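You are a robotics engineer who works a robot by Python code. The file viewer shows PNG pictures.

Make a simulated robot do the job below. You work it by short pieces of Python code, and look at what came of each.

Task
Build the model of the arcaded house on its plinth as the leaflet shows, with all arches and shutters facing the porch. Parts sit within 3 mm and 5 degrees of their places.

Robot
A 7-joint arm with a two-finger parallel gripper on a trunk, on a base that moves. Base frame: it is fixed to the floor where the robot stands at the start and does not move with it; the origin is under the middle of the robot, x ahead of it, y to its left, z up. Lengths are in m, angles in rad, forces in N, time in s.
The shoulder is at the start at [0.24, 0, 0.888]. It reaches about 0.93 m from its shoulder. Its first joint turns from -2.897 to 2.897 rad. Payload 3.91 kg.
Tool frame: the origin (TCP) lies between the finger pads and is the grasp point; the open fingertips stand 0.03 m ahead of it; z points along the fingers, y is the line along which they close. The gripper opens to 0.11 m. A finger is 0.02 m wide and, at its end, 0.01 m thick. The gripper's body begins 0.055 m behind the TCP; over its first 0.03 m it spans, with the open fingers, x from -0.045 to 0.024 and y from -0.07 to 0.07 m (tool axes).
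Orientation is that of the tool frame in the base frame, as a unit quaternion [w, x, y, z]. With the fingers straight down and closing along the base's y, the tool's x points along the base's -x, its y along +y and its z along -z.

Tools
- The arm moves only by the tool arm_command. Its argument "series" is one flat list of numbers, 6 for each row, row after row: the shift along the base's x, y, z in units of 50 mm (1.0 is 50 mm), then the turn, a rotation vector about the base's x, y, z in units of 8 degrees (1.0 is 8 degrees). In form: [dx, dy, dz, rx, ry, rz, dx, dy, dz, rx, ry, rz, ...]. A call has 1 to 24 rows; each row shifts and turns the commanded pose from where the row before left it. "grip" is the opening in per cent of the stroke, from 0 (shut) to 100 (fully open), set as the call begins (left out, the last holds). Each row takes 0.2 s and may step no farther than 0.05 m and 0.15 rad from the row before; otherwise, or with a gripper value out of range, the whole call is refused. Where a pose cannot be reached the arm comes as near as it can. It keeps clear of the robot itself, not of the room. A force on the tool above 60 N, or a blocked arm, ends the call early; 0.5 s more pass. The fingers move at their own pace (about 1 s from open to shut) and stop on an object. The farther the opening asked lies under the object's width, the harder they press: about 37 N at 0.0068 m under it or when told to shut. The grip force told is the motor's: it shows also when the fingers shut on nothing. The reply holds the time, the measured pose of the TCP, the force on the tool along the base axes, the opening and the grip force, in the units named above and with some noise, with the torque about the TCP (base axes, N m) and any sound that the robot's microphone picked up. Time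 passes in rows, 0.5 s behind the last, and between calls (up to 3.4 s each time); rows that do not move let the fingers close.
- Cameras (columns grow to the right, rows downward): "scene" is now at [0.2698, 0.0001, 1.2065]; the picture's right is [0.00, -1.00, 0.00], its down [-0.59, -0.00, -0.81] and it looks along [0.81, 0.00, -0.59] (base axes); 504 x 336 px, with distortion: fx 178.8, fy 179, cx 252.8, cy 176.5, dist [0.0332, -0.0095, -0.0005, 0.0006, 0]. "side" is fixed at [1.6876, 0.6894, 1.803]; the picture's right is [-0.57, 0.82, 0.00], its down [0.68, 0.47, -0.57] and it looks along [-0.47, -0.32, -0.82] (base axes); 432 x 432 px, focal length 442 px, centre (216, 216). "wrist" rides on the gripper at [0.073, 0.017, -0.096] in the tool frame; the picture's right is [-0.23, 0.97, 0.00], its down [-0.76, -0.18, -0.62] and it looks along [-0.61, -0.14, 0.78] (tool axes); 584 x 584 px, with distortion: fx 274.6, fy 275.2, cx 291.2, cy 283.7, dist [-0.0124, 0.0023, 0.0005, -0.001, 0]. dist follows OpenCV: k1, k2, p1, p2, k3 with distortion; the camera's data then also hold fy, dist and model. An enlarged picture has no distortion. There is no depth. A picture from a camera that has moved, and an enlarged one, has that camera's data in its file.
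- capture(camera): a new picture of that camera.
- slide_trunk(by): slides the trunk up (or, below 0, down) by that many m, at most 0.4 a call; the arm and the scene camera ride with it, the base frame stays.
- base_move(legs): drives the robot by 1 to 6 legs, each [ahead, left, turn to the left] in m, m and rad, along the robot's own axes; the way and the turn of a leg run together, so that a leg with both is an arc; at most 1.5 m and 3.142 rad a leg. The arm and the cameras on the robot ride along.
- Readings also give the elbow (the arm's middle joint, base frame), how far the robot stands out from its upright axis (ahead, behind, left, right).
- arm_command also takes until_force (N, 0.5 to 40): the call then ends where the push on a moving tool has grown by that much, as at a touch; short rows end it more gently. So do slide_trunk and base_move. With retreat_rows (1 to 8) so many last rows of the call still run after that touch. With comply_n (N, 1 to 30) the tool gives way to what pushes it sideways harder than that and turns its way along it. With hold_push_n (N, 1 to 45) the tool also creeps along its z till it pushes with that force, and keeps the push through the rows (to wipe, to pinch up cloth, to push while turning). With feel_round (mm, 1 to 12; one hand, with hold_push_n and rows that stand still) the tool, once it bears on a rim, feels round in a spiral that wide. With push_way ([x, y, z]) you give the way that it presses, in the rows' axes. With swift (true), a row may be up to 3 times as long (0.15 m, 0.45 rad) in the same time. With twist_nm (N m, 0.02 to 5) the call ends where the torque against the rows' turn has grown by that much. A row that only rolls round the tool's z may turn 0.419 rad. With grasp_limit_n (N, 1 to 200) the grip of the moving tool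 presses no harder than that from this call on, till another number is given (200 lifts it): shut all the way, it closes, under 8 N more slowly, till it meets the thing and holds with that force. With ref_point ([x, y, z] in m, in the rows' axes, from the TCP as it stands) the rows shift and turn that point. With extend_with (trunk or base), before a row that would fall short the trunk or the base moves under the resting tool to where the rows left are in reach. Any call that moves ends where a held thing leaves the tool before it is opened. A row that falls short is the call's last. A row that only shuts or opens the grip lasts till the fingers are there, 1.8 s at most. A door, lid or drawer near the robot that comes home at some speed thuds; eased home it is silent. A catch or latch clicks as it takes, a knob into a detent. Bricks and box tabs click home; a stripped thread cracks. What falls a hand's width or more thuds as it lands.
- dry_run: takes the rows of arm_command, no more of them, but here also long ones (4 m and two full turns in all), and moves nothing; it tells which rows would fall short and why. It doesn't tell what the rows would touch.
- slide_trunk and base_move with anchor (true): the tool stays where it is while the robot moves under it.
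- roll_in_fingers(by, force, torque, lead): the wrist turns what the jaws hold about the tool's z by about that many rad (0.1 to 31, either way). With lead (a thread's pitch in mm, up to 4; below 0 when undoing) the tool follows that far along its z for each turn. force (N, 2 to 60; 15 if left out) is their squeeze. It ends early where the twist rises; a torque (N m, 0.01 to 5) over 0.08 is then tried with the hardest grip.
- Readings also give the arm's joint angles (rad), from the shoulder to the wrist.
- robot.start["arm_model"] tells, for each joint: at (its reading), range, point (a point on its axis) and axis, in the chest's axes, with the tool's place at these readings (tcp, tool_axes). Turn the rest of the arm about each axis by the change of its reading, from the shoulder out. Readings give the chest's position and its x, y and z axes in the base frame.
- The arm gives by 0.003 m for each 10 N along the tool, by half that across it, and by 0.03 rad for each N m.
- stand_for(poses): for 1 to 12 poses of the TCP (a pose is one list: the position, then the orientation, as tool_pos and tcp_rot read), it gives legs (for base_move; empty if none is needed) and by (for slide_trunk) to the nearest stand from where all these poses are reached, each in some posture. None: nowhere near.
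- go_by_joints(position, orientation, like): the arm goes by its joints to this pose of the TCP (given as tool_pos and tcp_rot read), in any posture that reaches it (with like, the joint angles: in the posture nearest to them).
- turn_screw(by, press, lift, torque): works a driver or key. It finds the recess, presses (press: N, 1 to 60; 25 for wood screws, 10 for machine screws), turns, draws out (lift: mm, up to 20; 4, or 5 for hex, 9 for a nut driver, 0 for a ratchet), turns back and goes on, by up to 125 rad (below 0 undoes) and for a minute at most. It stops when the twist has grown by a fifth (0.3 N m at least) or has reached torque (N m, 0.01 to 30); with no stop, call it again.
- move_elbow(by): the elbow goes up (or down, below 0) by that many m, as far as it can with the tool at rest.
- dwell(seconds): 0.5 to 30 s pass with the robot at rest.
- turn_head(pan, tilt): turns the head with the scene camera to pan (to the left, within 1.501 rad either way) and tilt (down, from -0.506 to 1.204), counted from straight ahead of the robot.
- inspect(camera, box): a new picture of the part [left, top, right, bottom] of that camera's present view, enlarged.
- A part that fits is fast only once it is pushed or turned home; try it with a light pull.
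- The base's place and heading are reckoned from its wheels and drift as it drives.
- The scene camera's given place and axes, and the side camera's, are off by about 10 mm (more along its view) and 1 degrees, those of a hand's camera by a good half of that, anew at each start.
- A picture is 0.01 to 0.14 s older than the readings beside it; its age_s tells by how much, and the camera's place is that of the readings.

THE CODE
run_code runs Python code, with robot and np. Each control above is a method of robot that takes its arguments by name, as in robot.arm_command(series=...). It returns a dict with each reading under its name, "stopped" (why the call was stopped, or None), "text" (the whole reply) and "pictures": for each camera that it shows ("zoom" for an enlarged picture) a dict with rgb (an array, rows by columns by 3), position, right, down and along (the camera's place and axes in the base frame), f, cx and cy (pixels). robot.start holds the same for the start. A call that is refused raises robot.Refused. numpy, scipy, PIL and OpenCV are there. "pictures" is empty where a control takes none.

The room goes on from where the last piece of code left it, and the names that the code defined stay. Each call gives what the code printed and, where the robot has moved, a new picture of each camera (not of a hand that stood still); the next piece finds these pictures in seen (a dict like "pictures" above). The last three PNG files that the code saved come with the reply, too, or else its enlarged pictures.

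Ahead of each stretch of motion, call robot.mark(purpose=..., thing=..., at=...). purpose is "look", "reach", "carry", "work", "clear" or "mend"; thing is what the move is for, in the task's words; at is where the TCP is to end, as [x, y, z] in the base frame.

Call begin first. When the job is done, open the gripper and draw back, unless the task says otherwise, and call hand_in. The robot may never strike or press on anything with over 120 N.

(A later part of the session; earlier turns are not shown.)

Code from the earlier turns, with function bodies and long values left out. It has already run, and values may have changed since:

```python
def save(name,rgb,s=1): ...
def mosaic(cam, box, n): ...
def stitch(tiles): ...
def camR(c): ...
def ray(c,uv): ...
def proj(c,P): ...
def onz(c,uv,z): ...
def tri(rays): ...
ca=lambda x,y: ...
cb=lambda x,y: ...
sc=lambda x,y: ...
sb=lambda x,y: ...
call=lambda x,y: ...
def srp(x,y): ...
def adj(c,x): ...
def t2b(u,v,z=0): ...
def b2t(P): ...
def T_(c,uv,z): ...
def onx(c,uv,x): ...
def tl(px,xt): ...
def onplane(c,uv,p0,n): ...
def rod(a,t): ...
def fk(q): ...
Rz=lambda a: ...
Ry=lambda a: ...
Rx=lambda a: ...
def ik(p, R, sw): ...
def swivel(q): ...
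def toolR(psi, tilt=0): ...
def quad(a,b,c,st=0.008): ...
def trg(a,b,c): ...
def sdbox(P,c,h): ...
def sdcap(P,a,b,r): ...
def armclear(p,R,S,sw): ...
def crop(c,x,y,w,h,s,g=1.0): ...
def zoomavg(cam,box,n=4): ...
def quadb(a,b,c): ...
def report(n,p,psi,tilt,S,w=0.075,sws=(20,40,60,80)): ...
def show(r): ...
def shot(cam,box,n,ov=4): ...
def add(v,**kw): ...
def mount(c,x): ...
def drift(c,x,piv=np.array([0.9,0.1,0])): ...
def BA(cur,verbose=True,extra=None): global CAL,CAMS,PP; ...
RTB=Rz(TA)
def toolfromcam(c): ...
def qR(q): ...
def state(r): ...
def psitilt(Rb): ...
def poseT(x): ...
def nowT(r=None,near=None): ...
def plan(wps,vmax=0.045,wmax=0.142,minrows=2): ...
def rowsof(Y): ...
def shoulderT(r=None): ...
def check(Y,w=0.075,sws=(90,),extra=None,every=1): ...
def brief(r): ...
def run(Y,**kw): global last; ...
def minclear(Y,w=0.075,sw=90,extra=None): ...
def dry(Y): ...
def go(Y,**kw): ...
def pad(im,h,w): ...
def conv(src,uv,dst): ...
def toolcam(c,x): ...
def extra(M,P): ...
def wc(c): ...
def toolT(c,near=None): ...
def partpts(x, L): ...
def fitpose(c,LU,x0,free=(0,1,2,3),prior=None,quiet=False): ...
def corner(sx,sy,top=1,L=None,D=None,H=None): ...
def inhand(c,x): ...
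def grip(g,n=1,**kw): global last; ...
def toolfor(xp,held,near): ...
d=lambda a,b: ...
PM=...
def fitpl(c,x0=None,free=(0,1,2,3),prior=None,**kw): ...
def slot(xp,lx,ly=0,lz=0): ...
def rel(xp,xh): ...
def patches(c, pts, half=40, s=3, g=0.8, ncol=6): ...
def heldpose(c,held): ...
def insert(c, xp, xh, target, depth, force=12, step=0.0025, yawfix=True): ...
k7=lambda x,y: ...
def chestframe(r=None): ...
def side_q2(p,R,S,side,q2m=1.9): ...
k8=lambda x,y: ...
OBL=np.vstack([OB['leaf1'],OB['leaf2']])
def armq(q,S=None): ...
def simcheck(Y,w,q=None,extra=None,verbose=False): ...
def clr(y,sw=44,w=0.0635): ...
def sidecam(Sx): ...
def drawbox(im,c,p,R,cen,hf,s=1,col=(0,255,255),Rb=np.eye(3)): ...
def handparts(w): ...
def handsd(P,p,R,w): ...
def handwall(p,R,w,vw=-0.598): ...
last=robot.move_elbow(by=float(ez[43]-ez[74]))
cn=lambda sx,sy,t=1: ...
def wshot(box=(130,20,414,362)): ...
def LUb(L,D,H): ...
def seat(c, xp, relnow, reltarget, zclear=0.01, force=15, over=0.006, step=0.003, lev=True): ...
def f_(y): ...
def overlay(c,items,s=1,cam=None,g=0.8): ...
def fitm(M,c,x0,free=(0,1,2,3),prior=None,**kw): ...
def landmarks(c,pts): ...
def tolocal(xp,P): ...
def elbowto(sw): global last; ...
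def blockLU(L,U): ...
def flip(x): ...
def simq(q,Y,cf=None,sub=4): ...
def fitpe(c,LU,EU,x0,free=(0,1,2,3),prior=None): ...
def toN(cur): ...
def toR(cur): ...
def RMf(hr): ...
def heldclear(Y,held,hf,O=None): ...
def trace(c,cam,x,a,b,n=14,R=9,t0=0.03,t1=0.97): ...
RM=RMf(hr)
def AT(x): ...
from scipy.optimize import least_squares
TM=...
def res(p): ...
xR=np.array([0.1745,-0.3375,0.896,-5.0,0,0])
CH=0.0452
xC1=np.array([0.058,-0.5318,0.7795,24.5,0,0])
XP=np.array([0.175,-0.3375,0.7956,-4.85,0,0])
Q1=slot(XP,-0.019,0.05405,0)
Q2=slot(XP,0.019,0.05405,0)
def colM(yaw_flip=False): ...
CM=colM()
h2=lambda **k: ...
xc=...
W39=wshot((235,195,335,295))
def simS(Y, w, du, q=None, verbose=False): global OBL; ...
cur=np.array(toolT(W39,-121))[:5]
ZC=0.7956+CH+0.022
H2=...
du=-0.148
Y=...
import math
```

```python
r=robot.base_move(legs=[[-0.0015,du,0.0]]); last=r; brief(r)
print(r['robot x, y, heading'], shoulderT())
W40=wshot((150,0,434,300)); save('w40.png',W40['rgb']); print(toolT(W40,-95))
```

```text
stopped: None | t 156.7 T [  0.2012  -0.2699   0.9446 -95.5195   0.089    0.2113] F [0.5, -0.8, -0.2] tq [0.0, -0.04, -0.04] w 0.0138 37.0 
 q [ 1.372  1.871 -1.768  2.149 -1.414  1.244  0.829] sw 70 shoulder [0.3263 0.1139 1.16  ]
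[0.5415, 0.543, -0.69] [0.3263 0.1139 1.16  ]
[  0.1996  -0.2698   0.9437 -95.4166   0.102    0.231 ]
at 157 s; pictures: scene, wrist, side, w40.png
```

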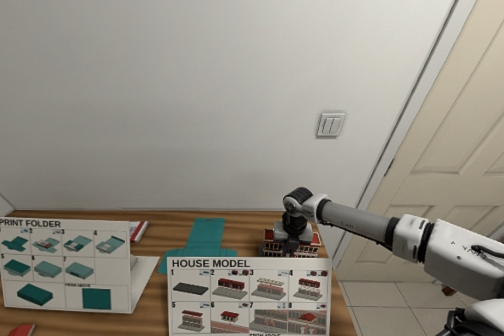

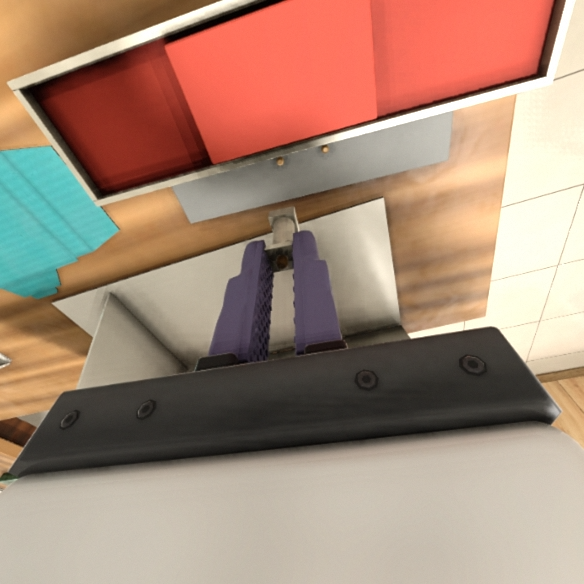

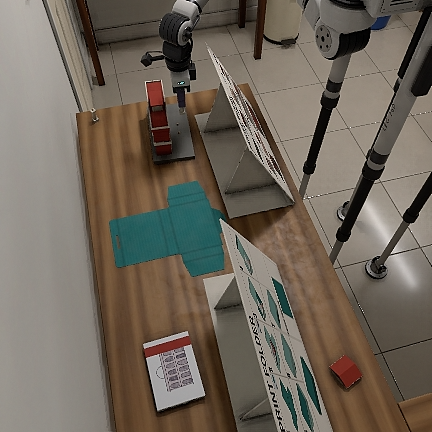

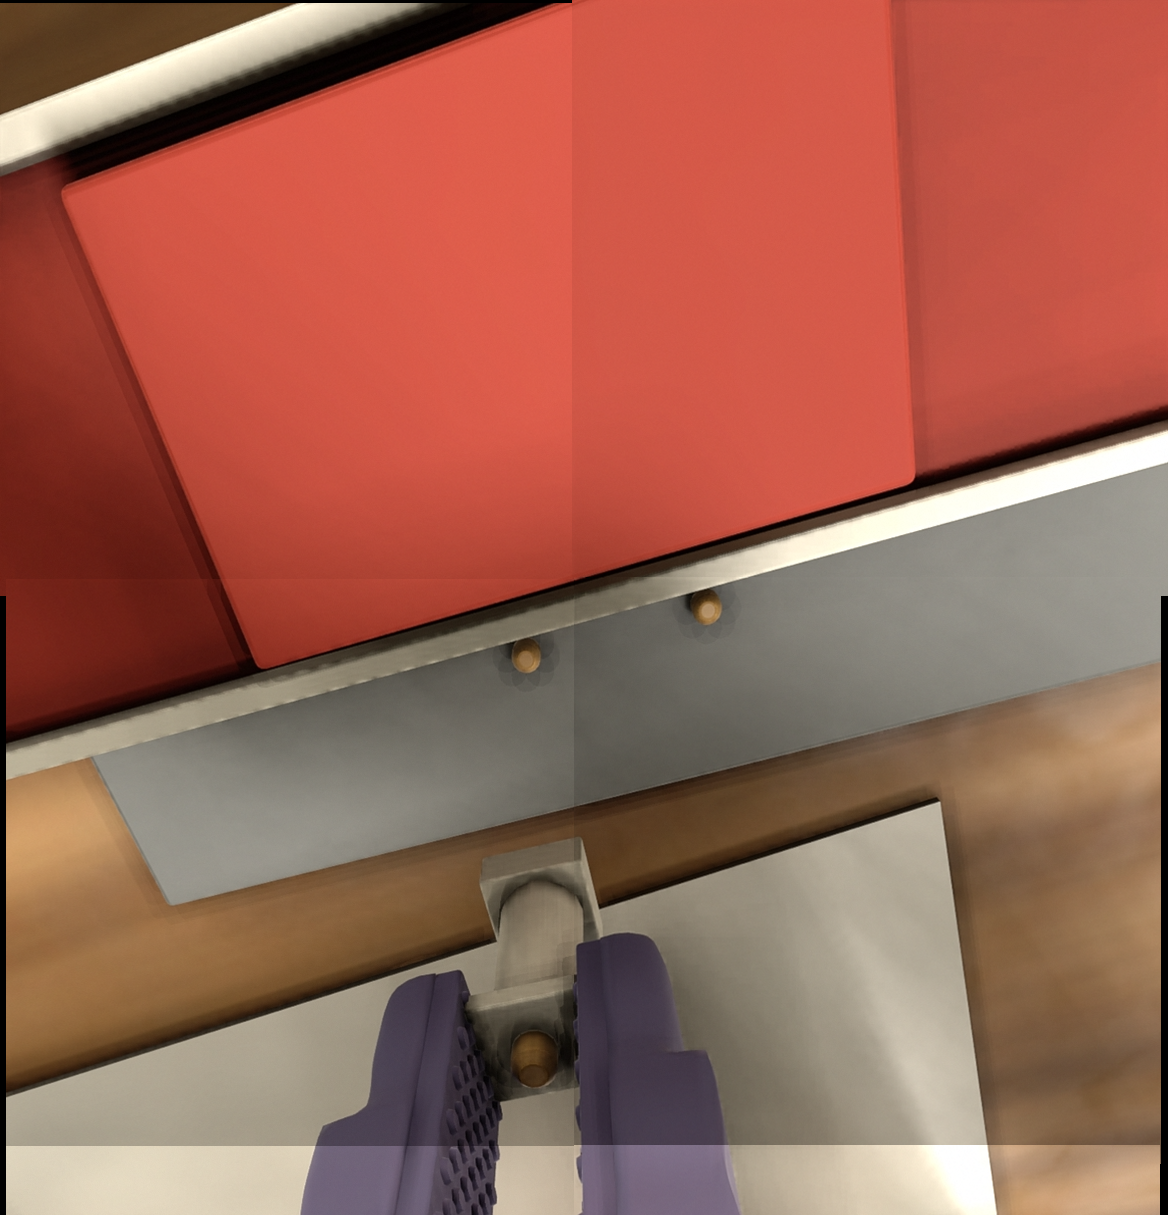

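```python
W41=wshot((255,135,345,180)); W42=wshot((235,195,335,295)); W43=wshot((0,0,584,260))
save('a.png',W41['rgb'],2); save('b.png',W42['rgb'],2); save('c.png',W43['rgb'],0.6); print(W41['rgb'].shape,W43['rgb'].shape)
for w in (W40,W41,W42,W43): print(toolT(w,-95))
```

```text
(187, 584, 3) (1062, 2365, 3)
[  0.1996  -0.2698   0.9437 -95.4166   0.102    0.231 ]
[  0.1996  -0.2698   0.9437 -95.4166   0.102    0.231 ]
[  0.1996  -0.2698   0.9437 -95.4166   0.102    0.231 ]
[  0.1996  -0.2698   0.9437 -95.4166   0.102    0.231 ]
at 157 s; pictures: a.png, b.png, c.png
```

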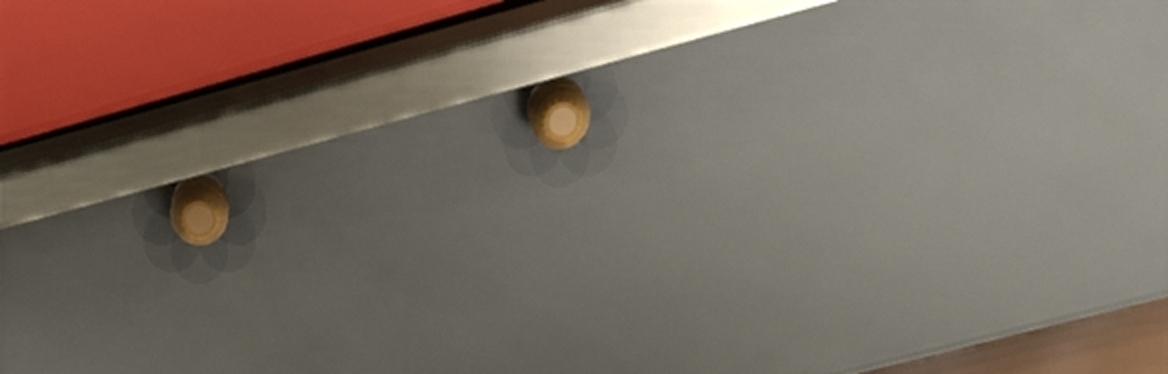

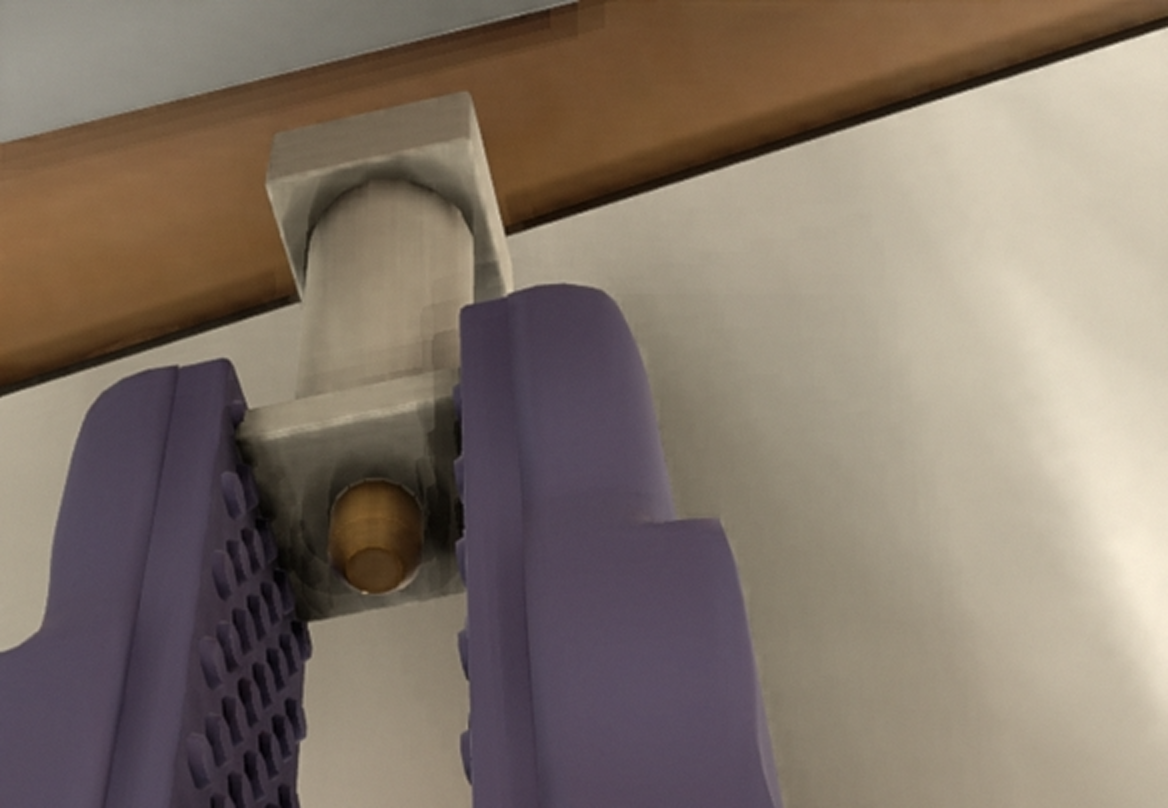

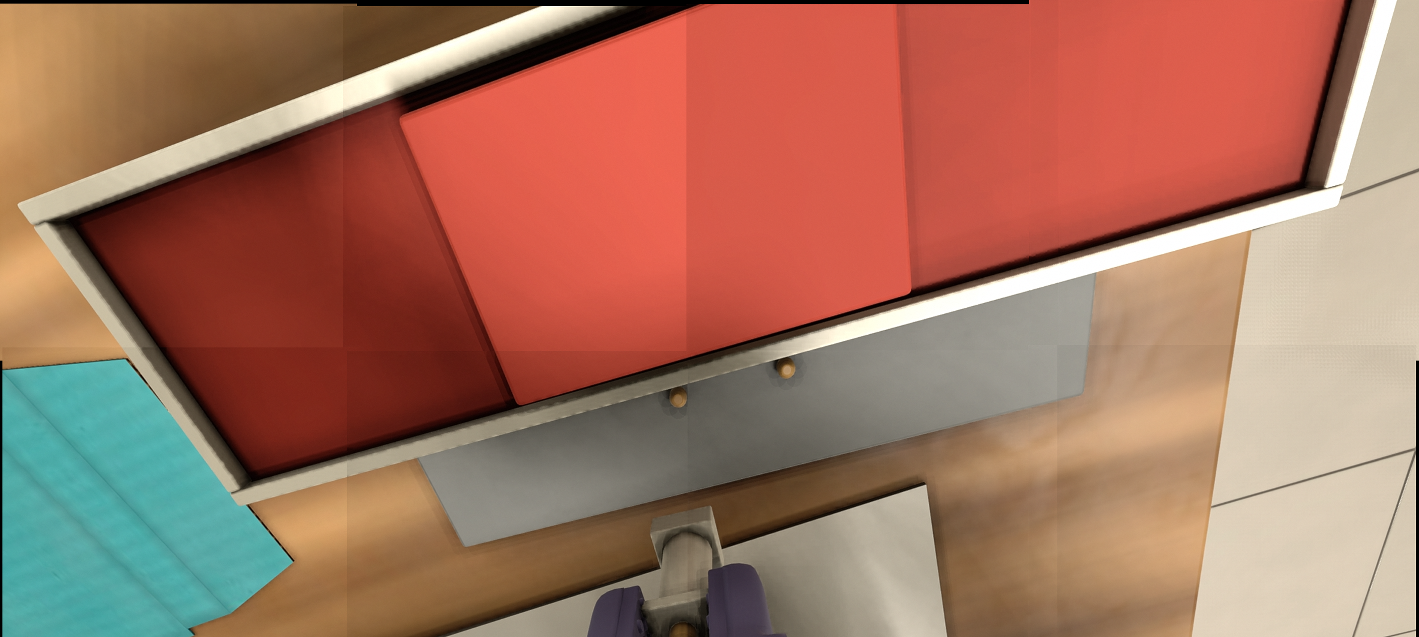

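```python
def fitmulti(obs,x0,free=(0,1,2,3),prior=None):
    x0=np.array(x0,float); free=list(free)
    def f(y):
        x=x0.copy(); x[free]=y
        r=[((proj(c,partpts(x,np.array([L])))[0]-np.array(uv))/c['f']*1100*w) for c,L,uv,w in obs]
        r=np.concatenate(r)
        if prior is not None: r=np.r_[r,[(x[i]-x0[i])/s for i,s in prior.items()]]
        return r
    s=least_squares(f,x0[free],x_scale=np.array([.001]*3+[1]*3)[free]); x=x0.copy(); x[free]=s.x
    print('fit',x.round(4),'res',s.fun.round(1)); return x
a,b,c3,c0=wc(W41),wc(W42),wc(W43),wc(W40)
obs=[(a,(0.019,0.05405,0.007),(100,109),1),(a,(-0.019,0.05405,0.007),(281,60.5),1),(a,PM['q2'],(100,105),1),(a,PM['q1'],(279.7,56.6),1),(c3,PM['plc3'],(465/.6,547/.6),0.5),(c3,PM['plc4'],(1083/.6,393/.6),0.5)]
xp=fitmulti(obs,XP); xpz=fitmulti(obs,XP,free=(0,1,3))
xr=fitmulti([(c3,RM['pp'],(241/.6,506/.6),1),(c3,RM['mp'],(1338/.6,205/.6),1),(c3,RM['pm'],(17/.6,205/.6),1)],xR)
xt=fitmulti([(c0,TM['pp'],(258,670),1),(c0,TM['mp'],(916,484),1),(c0,TM['pm'],(60,192),1)],[0.175,-0.3375,0.906,-5,0,0])
print('roof',rel(xpz,xr),'turret',rel(xpz,xt))
hp=heldpose(W42,inhand(W39,np.array([0.7483,-0.3867,0.7795,-121,0,0])))
ob=[(b,CM['bpp'],(134.5,67.3),1),(b,CM['bpm'],(235,45.3),1),(b,CM['tpp'],(132,89),1),(b,CM['tpm'],(235.5,68),1),(b,CM['peg'],(187,285),1),(b,CM['cpp'],(118.5,221),0.5),(b,CM['cmp'],(149,311.5),0.5)]
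xh=fitmulti(ob,hp,free=(0,1,3)); xh6=fitmulti(ob,hp,free=(0,1,3,4,5))
print(hp); print(rel(xpz,xh),rel(xpz,xh6))
```

```text
fit [ 0.1753 -0.3381  0.7954 -4.6485  0.      0.    ] res [-0.8  1.2  0.9  0.2 -0.2 -0.4  0.1 -1.   0.4 -0.3 -0.5  0.2]
fit [ 0.1753 -0.3381  0.7956 -4.6534  0.      0.    ] res [-0.9  1.2  1.   0.2 -0.3 -0.4  0.2 -1.   0.1 -0.2 -0.2  0.3]
fit [ 0.1751 -0.3395  0.895  -4.595   0.      0.    ] res [-0.7  1.9 -0.2 -0.3  0.8 -1.2]
fit [ 0.1755 -0.3396  0.9045 -4.7464  0.      0.    ] res [-1.8 -1.7  1.2  0.   0.3  1.3]
roof [-0.074  -1.4373 99.3692  0.0584  0.      0.    ] turret [  0.3328  -1.5082 108.9216  -0.093    0.       0.    ]
fit [  0.1995  -0.2697   0.8764 -96.5173   0.1474  -0.148 ] res [ 0.6 -1.8 -0.8 -0.6 -0.2 -1.2 -0.8 -1.5  1.3  4.5 -0.3 -0.4 -0.3  0.9]
fit [  0.1995  -0.2694   0.8764 -96.1517   1.0704  -0.1323] res [ 1.1  0.1 -0.6  0.8  0.2 -0.1 -0.8 -1.   0.6  1.1 -0.7 -1.8 -0.4  0.1]
[  0.1993  -0.2695   0.8764 -95.5676   0.1474  -0.148 ]
[ 18.5976  70.1077  80.8434 -91.8639   0.1474  -0.148 ] [ 18.58    70.4316  80.8434 -91.4983   1.0704  -0.1323]
at 157 s; pictures: none, as the robot has not moved
```

```python
xcol=(xh+xh6)/2; xcol[3]=-95.9; xcol[4:]=xh[4:]
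HELD=inhand(W42,xcol)
RELR=rel(xpz,xr); RELT=rel(xpz,xt)
def coltarget(xp,lx,lz):
    s=np.r_[slot(xp,lx,0.05405,lz),0,0]; s[3]-=90; return s
tg=toolfor(coltarget(xpz,0.019,0.014),HELD,-95); print(tg)
cur=np.array(toolT(W42,-95))
mid=cur+(tg-cur)*np.array([0.85,0.85,0.55,0.85,0.85,0.85])
Y=plan([cur,mid,tg],vmax=0.025); print(Y.round(4)); qq,o=simcheck(Y,0.015)
if o[:,2].min()>19:
    go(Y,until_force=8) if False else go(Y)
    W44=wshot((0,0,584,330)); save('a.png',W44['rgb'],0.6); print(toolT(W44,-95))
    Sx=robot.inspect(camera='side',box=[140,95,212,167])['pictures']['zoom']; save('b.png',Sx['rgb'],2)
```

```text
[  0.1985  -0.2858   0.8769 -94.1701  -0.0467   0.3778]
[[  0.1996  -0.2698   0.9437 -95.4166   0.102    0.231 ]
 [  0.1991  -0.2766   0.9301 -94.8879   0.0389   0.2933]
 [  0.1987  -0.283    0.9094 -94.3852  -0.021    0.3524]
 [  0.1985  -0.2854   0.8877 -94.2001  -0.0431   0.3742]
 [  0.1985  -0.2858   0.8769 -94.1701  -0.0467   0.3778]]
rows 4 min hand 45 wall 210 arm 36 sw 70..70 end 70 limit 0.29 q end [ 1.29  1.77 -1.91  2.07 -1.55  1.18  0.82]
stopped: None | t 158.6 T [  0.1997  -0.2843   0.8779 -94.2421  -0.2316   0.342 ] F [0.2, -0.3, 0.7] tq [0.0, 0.02, -0.02] w 0.0138 37.5 
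 q [ 1.295  1.773 -1.911  2.077 -1.55   1.171  0.829] sw 70 shoulder [0.3272 0.1135 1.1607]
  > joints allow a turn about the tool's z of: [2.269, -3.84]
[  0.1993  -0.2854   0.878  -94.2577  -0.1157   0.2887]
at 159 s; pictures: scene, wrist, side, a.png, b.png
```

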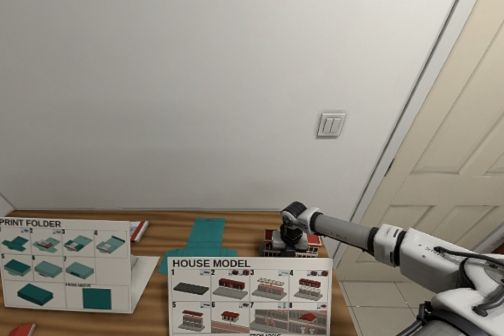

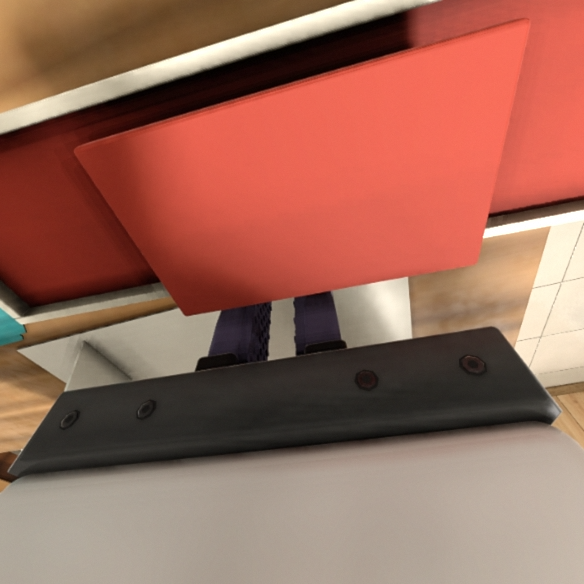

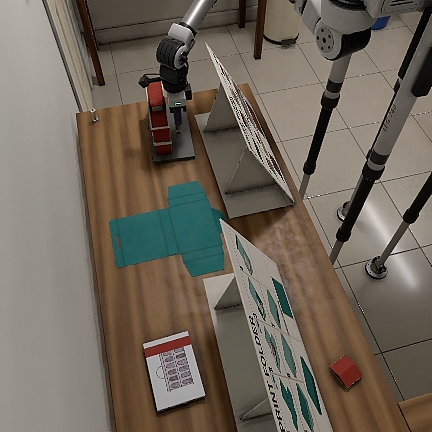

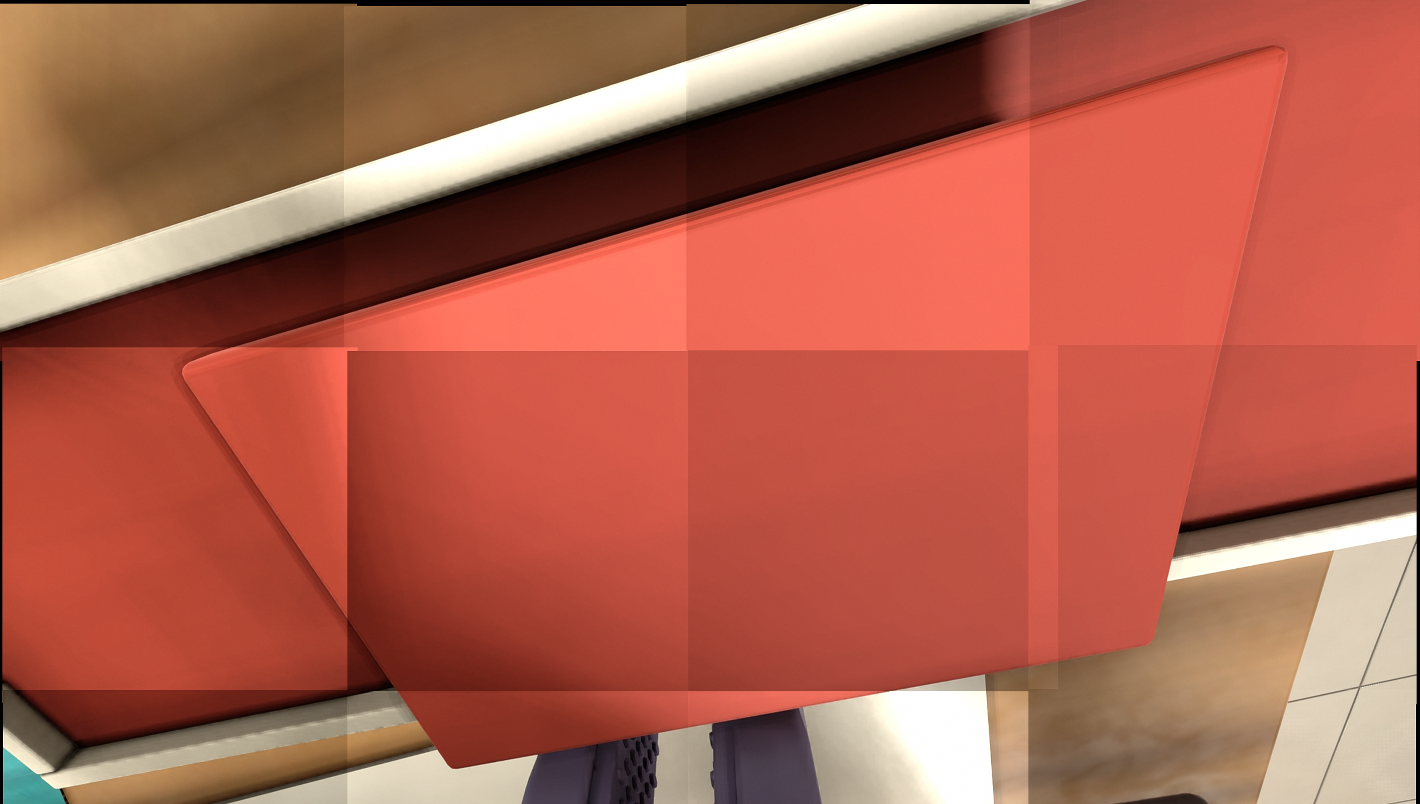

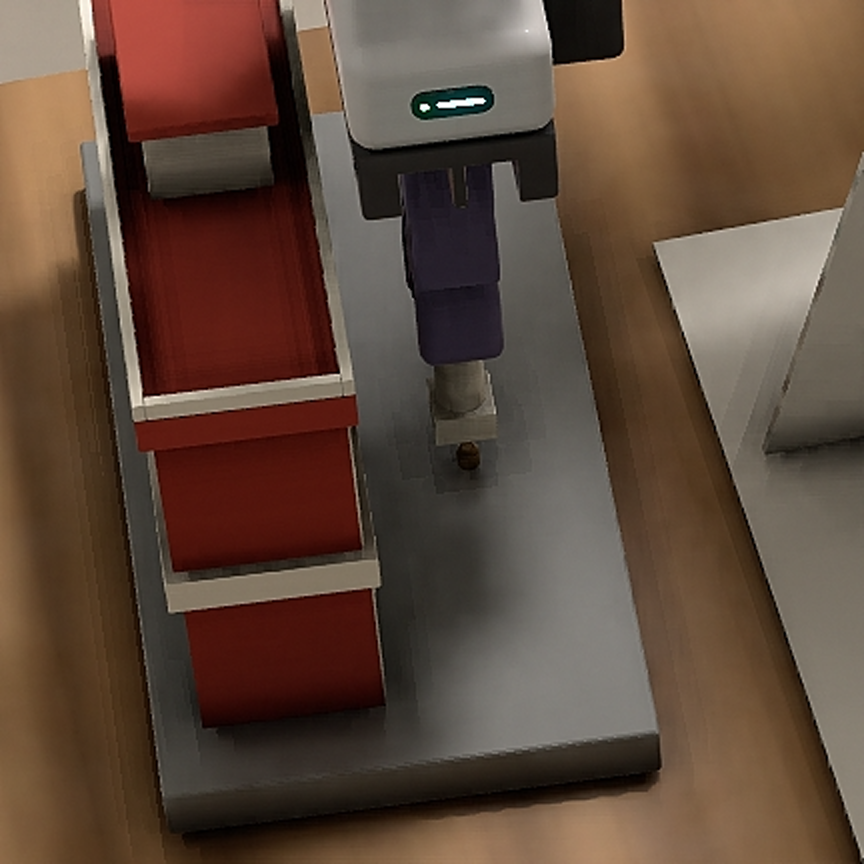

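```python
c4=wc(W44)
xt2=fitmulti([(c4,TM['pp'],(451/.6,770/.6),1),(c4,TM['mp'],(1153/.6,645/.6),1),(c4,TM['pm'],(178/.6,372/.6),1),(c4,TM['mm'],(1288/.6,53/.6),1)],xt)
print('turret now vs before',rel(xt,xt2))
hn=heldpose(W44,HELD); print('col rel (pose only)',rel(xpz,hn))
d=xt2-xt; xp2=xpz.copy(); xp2[:3]+=d[:3]
print('col rel (turret)',rel(xp2,hn))
cs=sidecam(Sx)
P=partpts(hn,np.array([CM['bpp'],(-0.008,0.008,0),CM['tpp'],(-0.008,0.008,0.008)])); print((2*proj(cs,P)).round(1))
print((2*proj(cs,partpts(xpz,np.array([(0.019,0.05405,0.007),PM['q2'],PM['plc3']])))).round(1))
save('b.png',np.clip((Sx['rgb'][170:250,195:275]/255.)**0.7*255*1.2,0,255).astype(np.uint8),10)
```

```text
fit [ 0.1754 -0.3399  0.9048 -4.4994  0.      0.    ] res [-4.9 -2.7 -1.9 -3.1  1.3  3.7  2.6  0.3]
turret now vs before [-0.0082 -0.3023  0.3276  0.247   0.      0.    ]
col rel (pose only) [ 19.6314  54.4458  15.1837 -90.0877  -0.0698  -0.0885]
col rel (turret) [ 19.6401  54.7481  14.8561 -90.0877  -0.0698  -0.0885]
[[435.7 447.3]
 [497.6 439.6]
 [433.4 424.9]
 [495.6 417.2]]
[[463.  442.5]
 [464.1 453.9]
 [655.5 731.5]]
at 159 s; pictures: b.png
```

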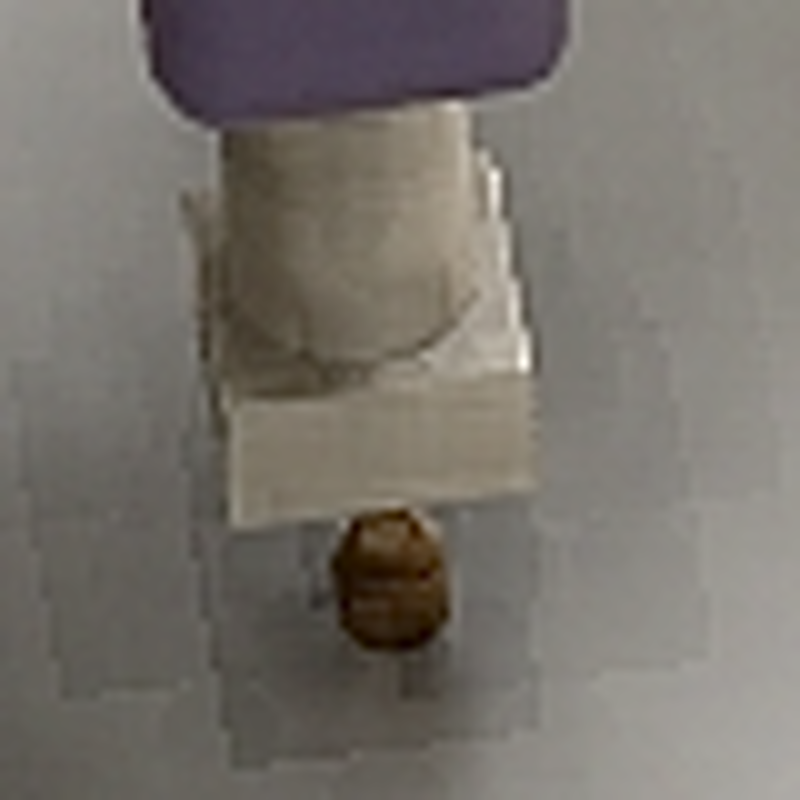

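```python
seat(W44,xpz,np.array([19.6,54.05,15.0,-90.1,-0.07,-0.09]),[19.0,54.05,0.0,-90.0],force=8,over=0.005)
W45=wshot((0,0,584,330)); print(toolT(W45,-95))
Sx=robot.inspect(camera='side',box=[140,95,212,167])['pictures']['zoom']; save('b.png',Sx['rgb'],2)
print(rel(xpz,heldpose(W45,HELD)))
```

```text
stopped: stopped in row 7: the force on the tool changed by as much as was asked; the commanded pose now lies on the row's line, as far along as the tool got | t 160.8 T [  0.1999  -0.2859   0.8634 -94.2421  -0.2316   0.342 ] F [0.2, -0.4, 0.9] tq [-0.01, 0.03, -0.04] w 0.0138 36.9 
 q [ 1.285  1.752 -1.943  2.065 -1.581  1.154  0.834] sw 70 shoulder [0.3273 0.1136 1.1606]
  > joints allow a turn about the tool's z of: [2.094, -3.84]
  > stopped in row 7: the force on the tool changed by as much as was asked; the commanded pose now lies on the row's line, as far along as the tool got
rows 7 sank mm 14.5 expected 15.0
[  0.1995  -0.285    0.8618 -94.1735  -0.1075   0.2529]
[ 19.7767  54.8461  -1.0169 -90.0035  -0.0618  -0.1244]
at 161 s; pictures: scene, wrist, side, b.png
```

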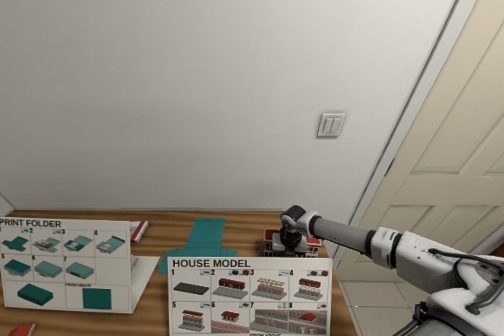

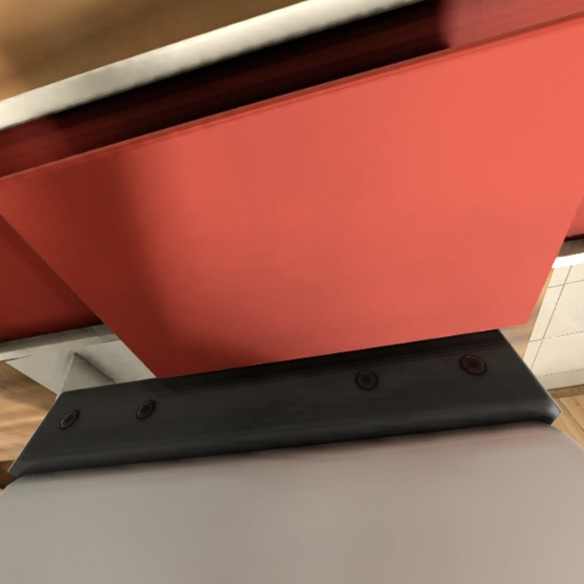

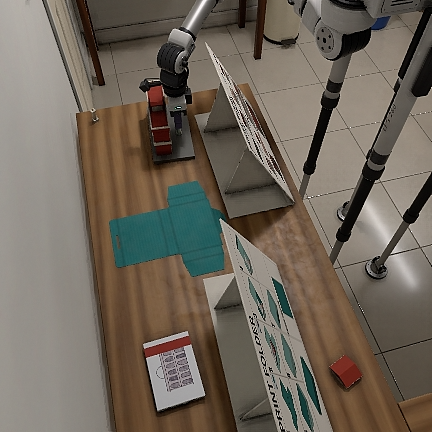

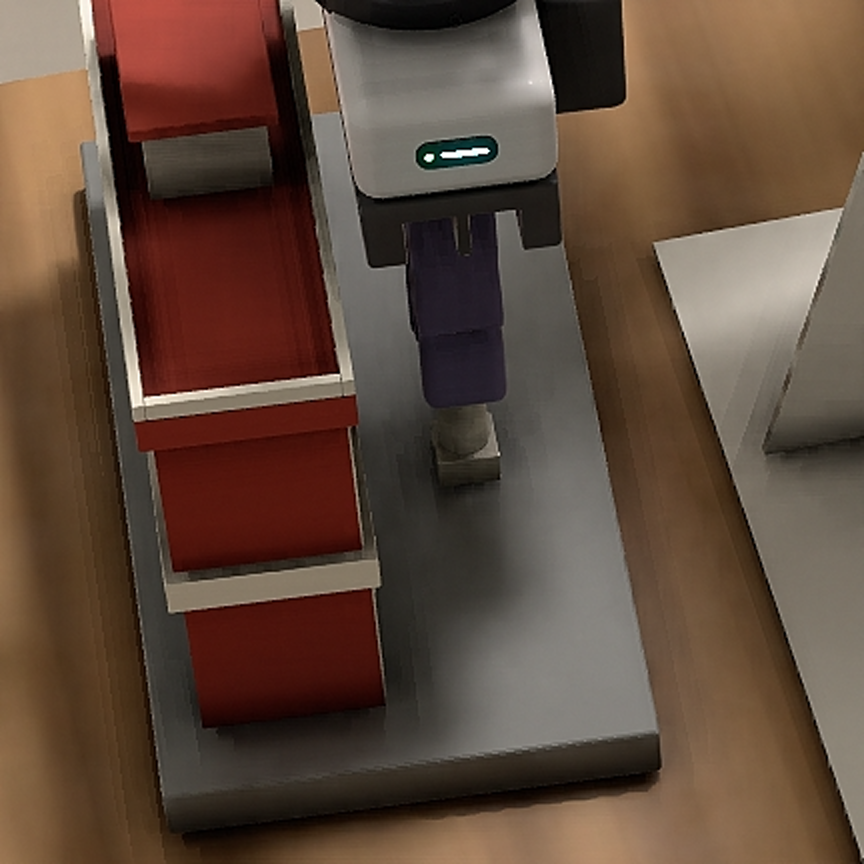

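```python
for t in (2,-2):
    p,R=poseT([0,0,1,90,t]); print(t,(RTB.T@R)[:,2],(RTB.T@R)[:,0])
cur=(np.array(toolT(W45,-95))+np.array(nowT(near=-95)))/2; cur=cur[:5]; cur[4]=0
off=(xpz-XP)[:2]; print(off)
```

```text
2 [-0.     -0.0349 -0.9994] [ 0.      0.9994 -0.0349]
-2 [ 0.      0.0349 -0.9994] [0.     0.9994 0.0349]
[ 0.0003 -0.0006]
at 161 s; pictures: none, as the robot has not moved
```

```python
robot.mark(purpose='clear',thing='column',at=AT([cur[0],cur[1],0.975]))
grip(33)
c1p=xC1[:2]+off
dirc=np.array([np.cos(np.radians(114.5)),np.sin(np.radians(114.5))])
hv=c1p+dirc*0.003
Y=plan([cur,[cur[0],cur[1],0.905,cur[3],0],[cur[0],cur[1]-0.003,0.975,cur[3]-3,0],[0.16,-0.37,0.992,-150,0.5],[0.09,-0.475,0.945,-225,2],[hv[0],hv[1],0.878,-245.5,2]])
qq,o=simcheck(Y,0.036,verbose=True)
# house as points
g=np.array([(x,y,z) for x in np.linspace(-.102,.102,41) for y in (-0.026,0.026) for z in (0.05,0.08,0.1154)]+[(x,y,0.1365) for x in np.linspace(-.031,.031,13) for y in np.linspace(-.0175,.0175,5)])
HOUSE=np.array([b2t(p) for p in partpts(xpz,g)])
def houseclear(Y,w):
    out=[]
    for a_,b_ in zip(Y[:-1],Y[1:]):
        for k in (0.5,1):
            p,R=poseT(a_+(b_-a_)*k); out.append(handsd(HOUSE,b2t(p),RTB.T@R,w).min()*1000)
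    return np.round(out)
print(houseclear(Y,0.036)); print(dry(Y))
```

```text
stopped: None | t 161.5 T [  0.1982  -0.2865   0.862  -94.2421  -0.2316   0.342 ] F [-0.1, -1.2, 0.1] tq [0.01, 0.02, -0.03] w 0.0366 0.0 
 q [ 1.285  1.751 -1.943  2.061 -1.58   1.155  0.831] sw 70 shoulder [0.3273 0.1136 1.1607]
  > mean force: [-0.24, 0.45, 0.37]
  > joints allow a turn about the tool's z of: [2.094, -3.84]
[  0.2    -0.285   0.863 -94.208   0.   ] [ 54.8 210.5  24.9  69.8   0.4] [ 1.28  1.75 -1.94  2.06 -1.58  1.16  0.83]
[  0.2    -0.285   0.893 -94.208   0.   ] [ 64.8 210.5  48.6  69.6   0.4] [ 1.3   1.8  -1.88  2.08 -1.52  1.19  0.82]
[  0.2    -0.286   0.937 -94.806   0.   ] [ 61.7 210.2  83.7  69.5   0.3] [ 1.33  1.86 -1.79  2.09 -1.42  1.24  0.8 ]
[  0.199  -0.29    0.977 -98.283   0.002] [ 64.5 208.2 117.4  69.5   0.3] [ 1.35  1.9  -1.71  2.08 -1.34  1.29  0.83]
[   0.195   -0.301    0.984 -106.242    0.053] [ 74.8 201.6 125.6  70.    0.3] [ 1.33  1.9  -1.7   2.03 -1.32  1.31  0.94]
[   0.189   -0.314    0.987 -114.201    0.12 ] [ 86.9 195.5 130.8  70.4   0.3] [ 1.31  1.9  -1.7   1.98 -1.32  1.33  1.05]
[   0.183   -0.327    0.989 -122.159    0.195] [ 97.1 190.5 134.8  70.6   0.3] [ 1.29  1.89 -1.71  1.93 -1.31  1.34  1.16]
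[   0.177   -0.339    0.991 -130.117    0.275] [105.1 186.7 138.6  70.6   0.3] [ 1.27  1.89 -1.71  1.88 -1.3   1.35  1.27]
[   0.17    -0.352    0.991 -138.076    0.36 ] [114.2 184.  142.2  70.5   0.3] [ 1.24  1.88 -1.72  1.83 -1.29  1.35  1.38]
[   0.163   -0.364    0.992 -146.034    0.451] [124.1 170.8 145.6  70.3   0.3] [ 1.22  1.88 -1.74  1.77 -1.28  1.35  1.48]
[   0.157   -0.376    0.992 -153.992    0.557] [134.5 158.2 148.6  70.    0.3] [ 1.2   1.88 -1.75  1.72 -1.27  1.36  1.59]
[   0.15    -0.386    0.991 -161.949    0.708] [145.3 147.7 150.7  69.7   0.3] [ 1.18  1.88 -1.76  1.67 -1.27  1.36  1.7 ]
[   0.144   -0.397    0.989 -169.905    0.896] [156.5 139.  152.   69.3   0.3] [ 1.16  1.87 -1.78  1.62 -1.26  1.35  1.81]
[   0.137   -0.406    0.985 -177.861    1.106] [168.5 131.9 152.2  68.8   0.3] [ 1.13  1.87 -1.8   1.58 -1.25  1.34  1.91]
[   0.13    -0.416    0.981 -185.817    1.323] [176.7 121.1 149.7  68.4   0.3] [ 1.11  1.86 -1.82  1.53 -1.24  1.34  2.02]
[   0.123   -0.426    0.976 -193.773    1.532] [184.6 109.4 146.6  68.    0.3] [ 1.09  1.85 -1.84  1.48 -1.23  1.33  2.13]
[   0.116   -0.437    0.969 -201.729    1.719] [194.2  98.2 142.8  67.5   0.3] [ 1.07  1.84 -1.86  1.42 -1.23  1.32  2.23]
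[   0.108   -0.448    0.962 -209.687    1.869] [205.1  87.4 137.8  67.1   0.3] [ 1.04  1.83 -1.88  1.36 -1.22  1.31  2.33]
[   0.099   -0.461    0.953 -217.645    1.968] [206.7  76.3 131.1  66.8   0.4] [ 1.    1.81 -1.9   1.28 -1.22  1.3   2.43]
[   0.089   -0.476    0.944 -225.603    2.   ] [211.8  64.8 122.1  66.5   0.4] [ 0.96  1.78 -1.93  1.19 -1.21  1.3   2.52]
[   0.078   -0.495    0.924 -233.562    2.   ] [224.2  49.8 102.8  66.4   0.4] [ 0.9   1.73 -1.95  1.06 -1.21  1.3   2.6 ]
[   0.064   -0.518    0.894 -241.521    2.   ] [245.9  31.4  68.4  66.6   0.4] [ 0.81  1.65 -1.98  0.85 -1.21  1.29  2.64]
[   0.057   -0.53     0.878 -245.5      2.   ] [259.2  19.8  48.   66.6   0.4] [ 0.75  1.61 -1.99  0.71 -1.2   1.3   2.64]
rows 22 min hand 55 wall 20 arm 25 sw 66..71 end 67 limit 0.26 q end [ 0.75  1.61 -1.99  0.71 -1.2   1.3   2.64]
[ 13.  16.  16.  18.  22.  27.  24.  23.  23.  25.  26.  27.  28.  28.  29.  29.  30.  30.  30.  30.  29.  29.  29.  30.  31.  34.  37.  41.  45.  49.  52.
  55.  59.  64.  69.  75.  81.  88.  97. 103. 106. 101. 101. 100.]
every row is in reach
at 162 s; pictures: scene, wrist, side
```

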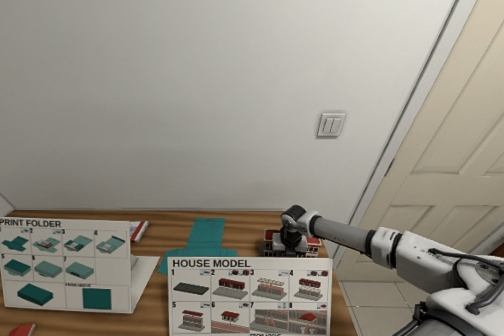

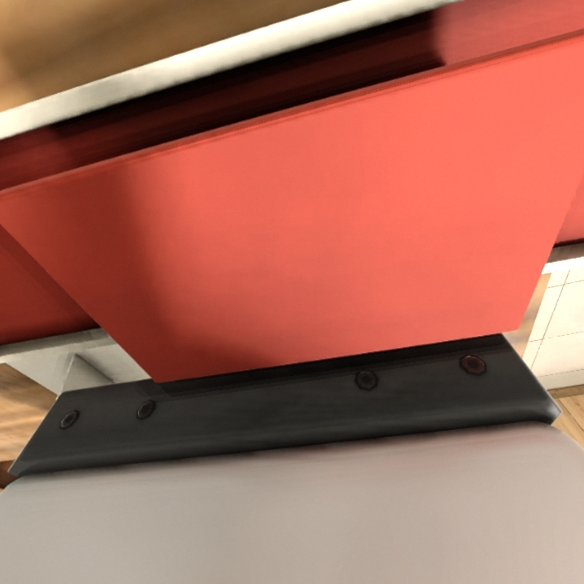

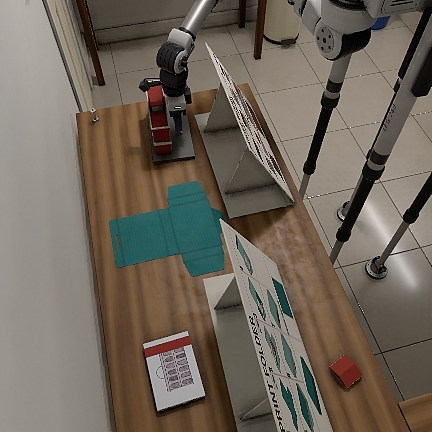

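```python
robot.mark(purpose='reach',thing='column',at=AT([c1p[0],c1p[1],0.847]))
go(Y)
W46=wshot((235,170,325,265)); save('a.png',W46['rgb'],2); print(toolT(W46,-245))
x0=np.array([c1p[0],c1p[1],0.7795,-245.5,0,0])
print({k:(2*proj(wc(W46),partpts(x0,np.array([CM[k]])))[0]).round(0) for k in CM})
Sx=robot.inspect(camera='side',box=[60,30,204,174])['pictures']['zoom']; save('b.png',Sx['rgb'],2)
```

```text
stopped: None | t 166.4 T [  0.0559  -0.5302   0.8786 114.5504   1.8113   0.561 ] F [-0.2, 0.4, -0.9] tq [0.02, -0.04, 0.03] w 0.0366 0.0 
 q [ 0.742  1.623 -2.026  0.726 -1.178  1.281  2.646] sw 64 shoulder [0.3278 0.115  1.1586]
  > joints allow a turn about the tool's z of: [0.349, -5.585]
[   0.0559   -0.5307    0.8783 -245.4191    1.9089    0.5613]
{'cpp': array([292., 423.]), 'cpm': array([488., 380.]), 'cmp': array([344., 590.]), 'cmm': array([531., 551.]), 'bpp': array([309., 175.]), 'bpm': array([482., 134.]), 'tpp': array([305., 211.]), 'tpm': array([484., 169.]), 'tmm': array([523., 337.]), 'tmp': array([353., 375.]), 'peg': array([413., 537.])}
at 166 s; pictures: scene, wrist, side, a.png, b.png
```

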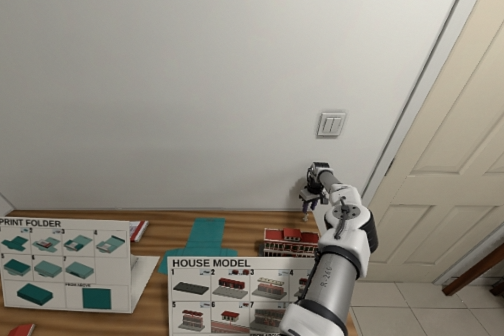

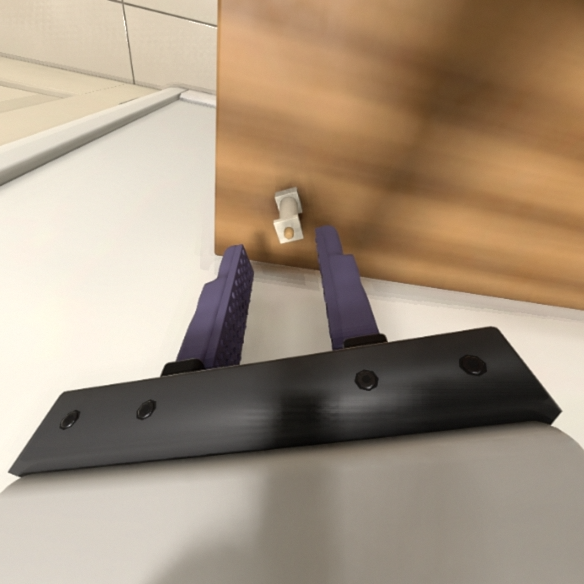

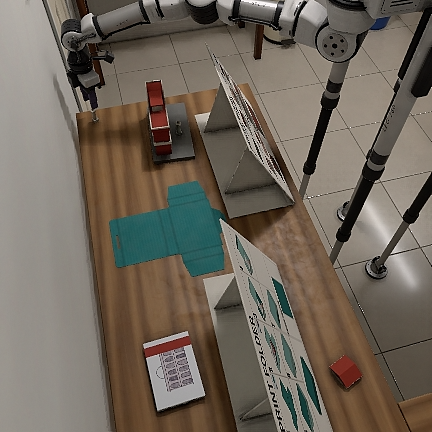

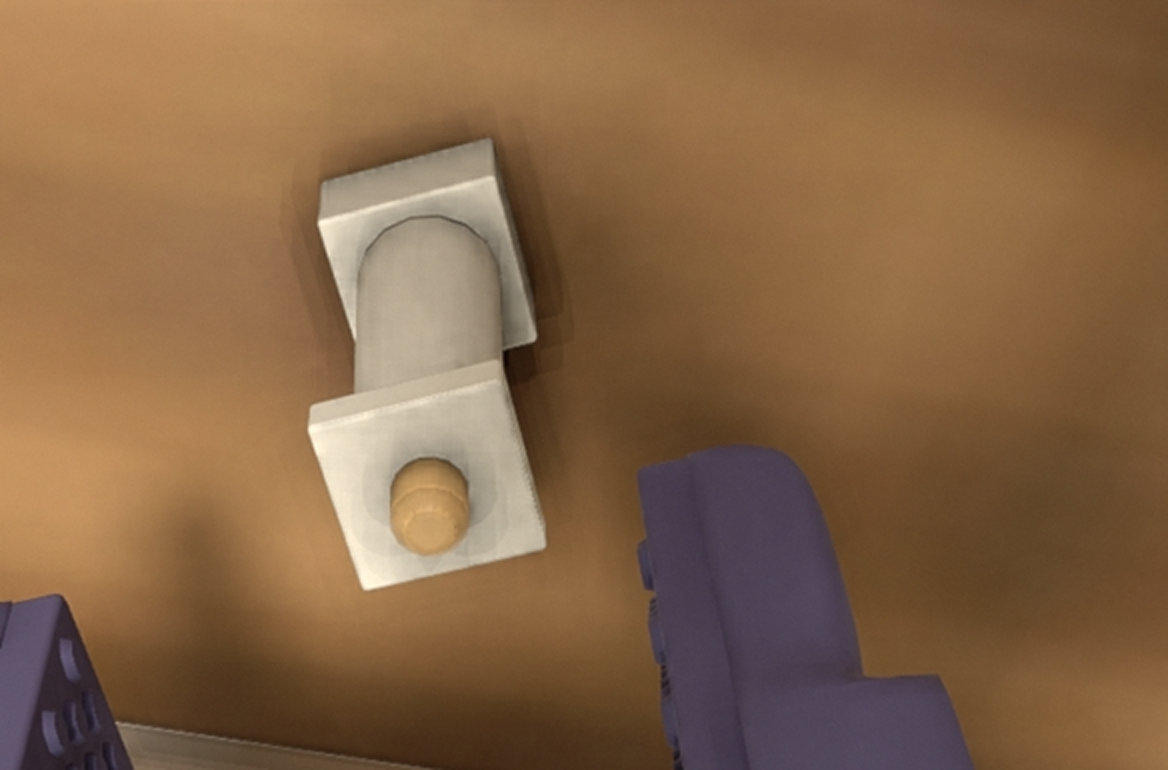

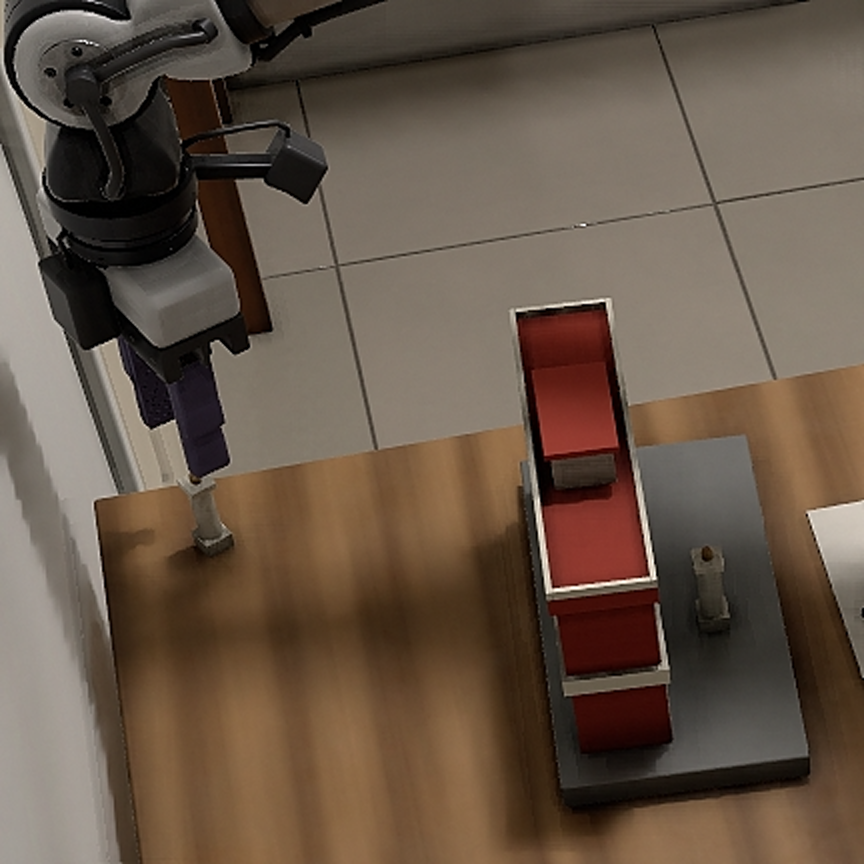

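```python
xc=fitm(CM,W46,x0,free=(0,1,3),**h2(cpp=(307,428),cpm=(503,378),cmp=(364,591),cmm=(547,548),bpp=(321,182),bpm=(492,138),tpp=(318,221),tpm=(495,176),tmm=(537,342),peg=(428,532)))
xcz=fitm(CM,W46,x0,free=(0,1,2,3),**h2(cpp=(307,428),cpm=(503,378),cmp=(364,591),cmm=(547,548),bpp=(321,182),bpm=(492,138),tpp=(318,221),tpm=(495,176),tmm=(537,342),peg=(428,532)))
print('table edge',T_(wc(W46),(117/2,722/2),0.7795),T_(wc(W46),(410/2,768/2),0.7795))
cur=np.array(toolT(W46,-245))
dirc=np.array([np.cos(np.radians(xc[3])),np.sin(np.radians(xc[3]))])
gp=xc[:2]+dirc*(0.0008+0.0005)
tgt=np.array([gp[0],gp[1],0.7795+CH+0.022,xc[3],2,0])
m=tgt.copy(); m[2]=0.862
Y=plan([cur,m,tgt],vmax=0.02); print(Y.round(4))
qq,o=simcheck(Y,0.036); print(dry(Y))
```

```text
fit [   0.0595   -0.5324    0.7795 -244.1612    0.        0.    ] res [-0.4  0.3 -0.7  1.7 -0.8  1.5  0.4  1.8 -0.1 -1.1  0.6 -1.6 -0.3 -2.1  0.1 -2.6  0.4 -2.4  0.8  3.9]
fit [   0.0598   -0.5339    0.7765 -244.1581    0.        0.    ] res [ 0.8 -0.3 -1.4  1.5 -0.1 -0.6 -0.7  0.   0.8  0.4  0.1  0.3  0.6 -0.9 -0.4 -1.  -0.5 -2.2  0.8  2.2]
table edge [ 0.0365 -0.5923  0.7795] [ 0.0687 -0.5925  0.7795]
[[   0.0559   -0.5307    0.8783 -245.4191    1.9089    0.5613]
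 [   0.0583   -0.5312    0.8684 -244.4115    1.9819    0.1117]
 [   0.0589   -0.5313    0.854  -244.1612    2.        0.    ]
 [   0.0589   -0.5313    0.8467 -244.1612    2.        0.    ]]
rows 3 min hand 260 wall 18 arm 31 sw 64..65 end 65 limit 0.36 q end [ 0.72  1.57 -2.04  0.67 -1.18  1.25  2.6 ]
every row is in reach
at 166 s; pictures: scene, wrist, side
```

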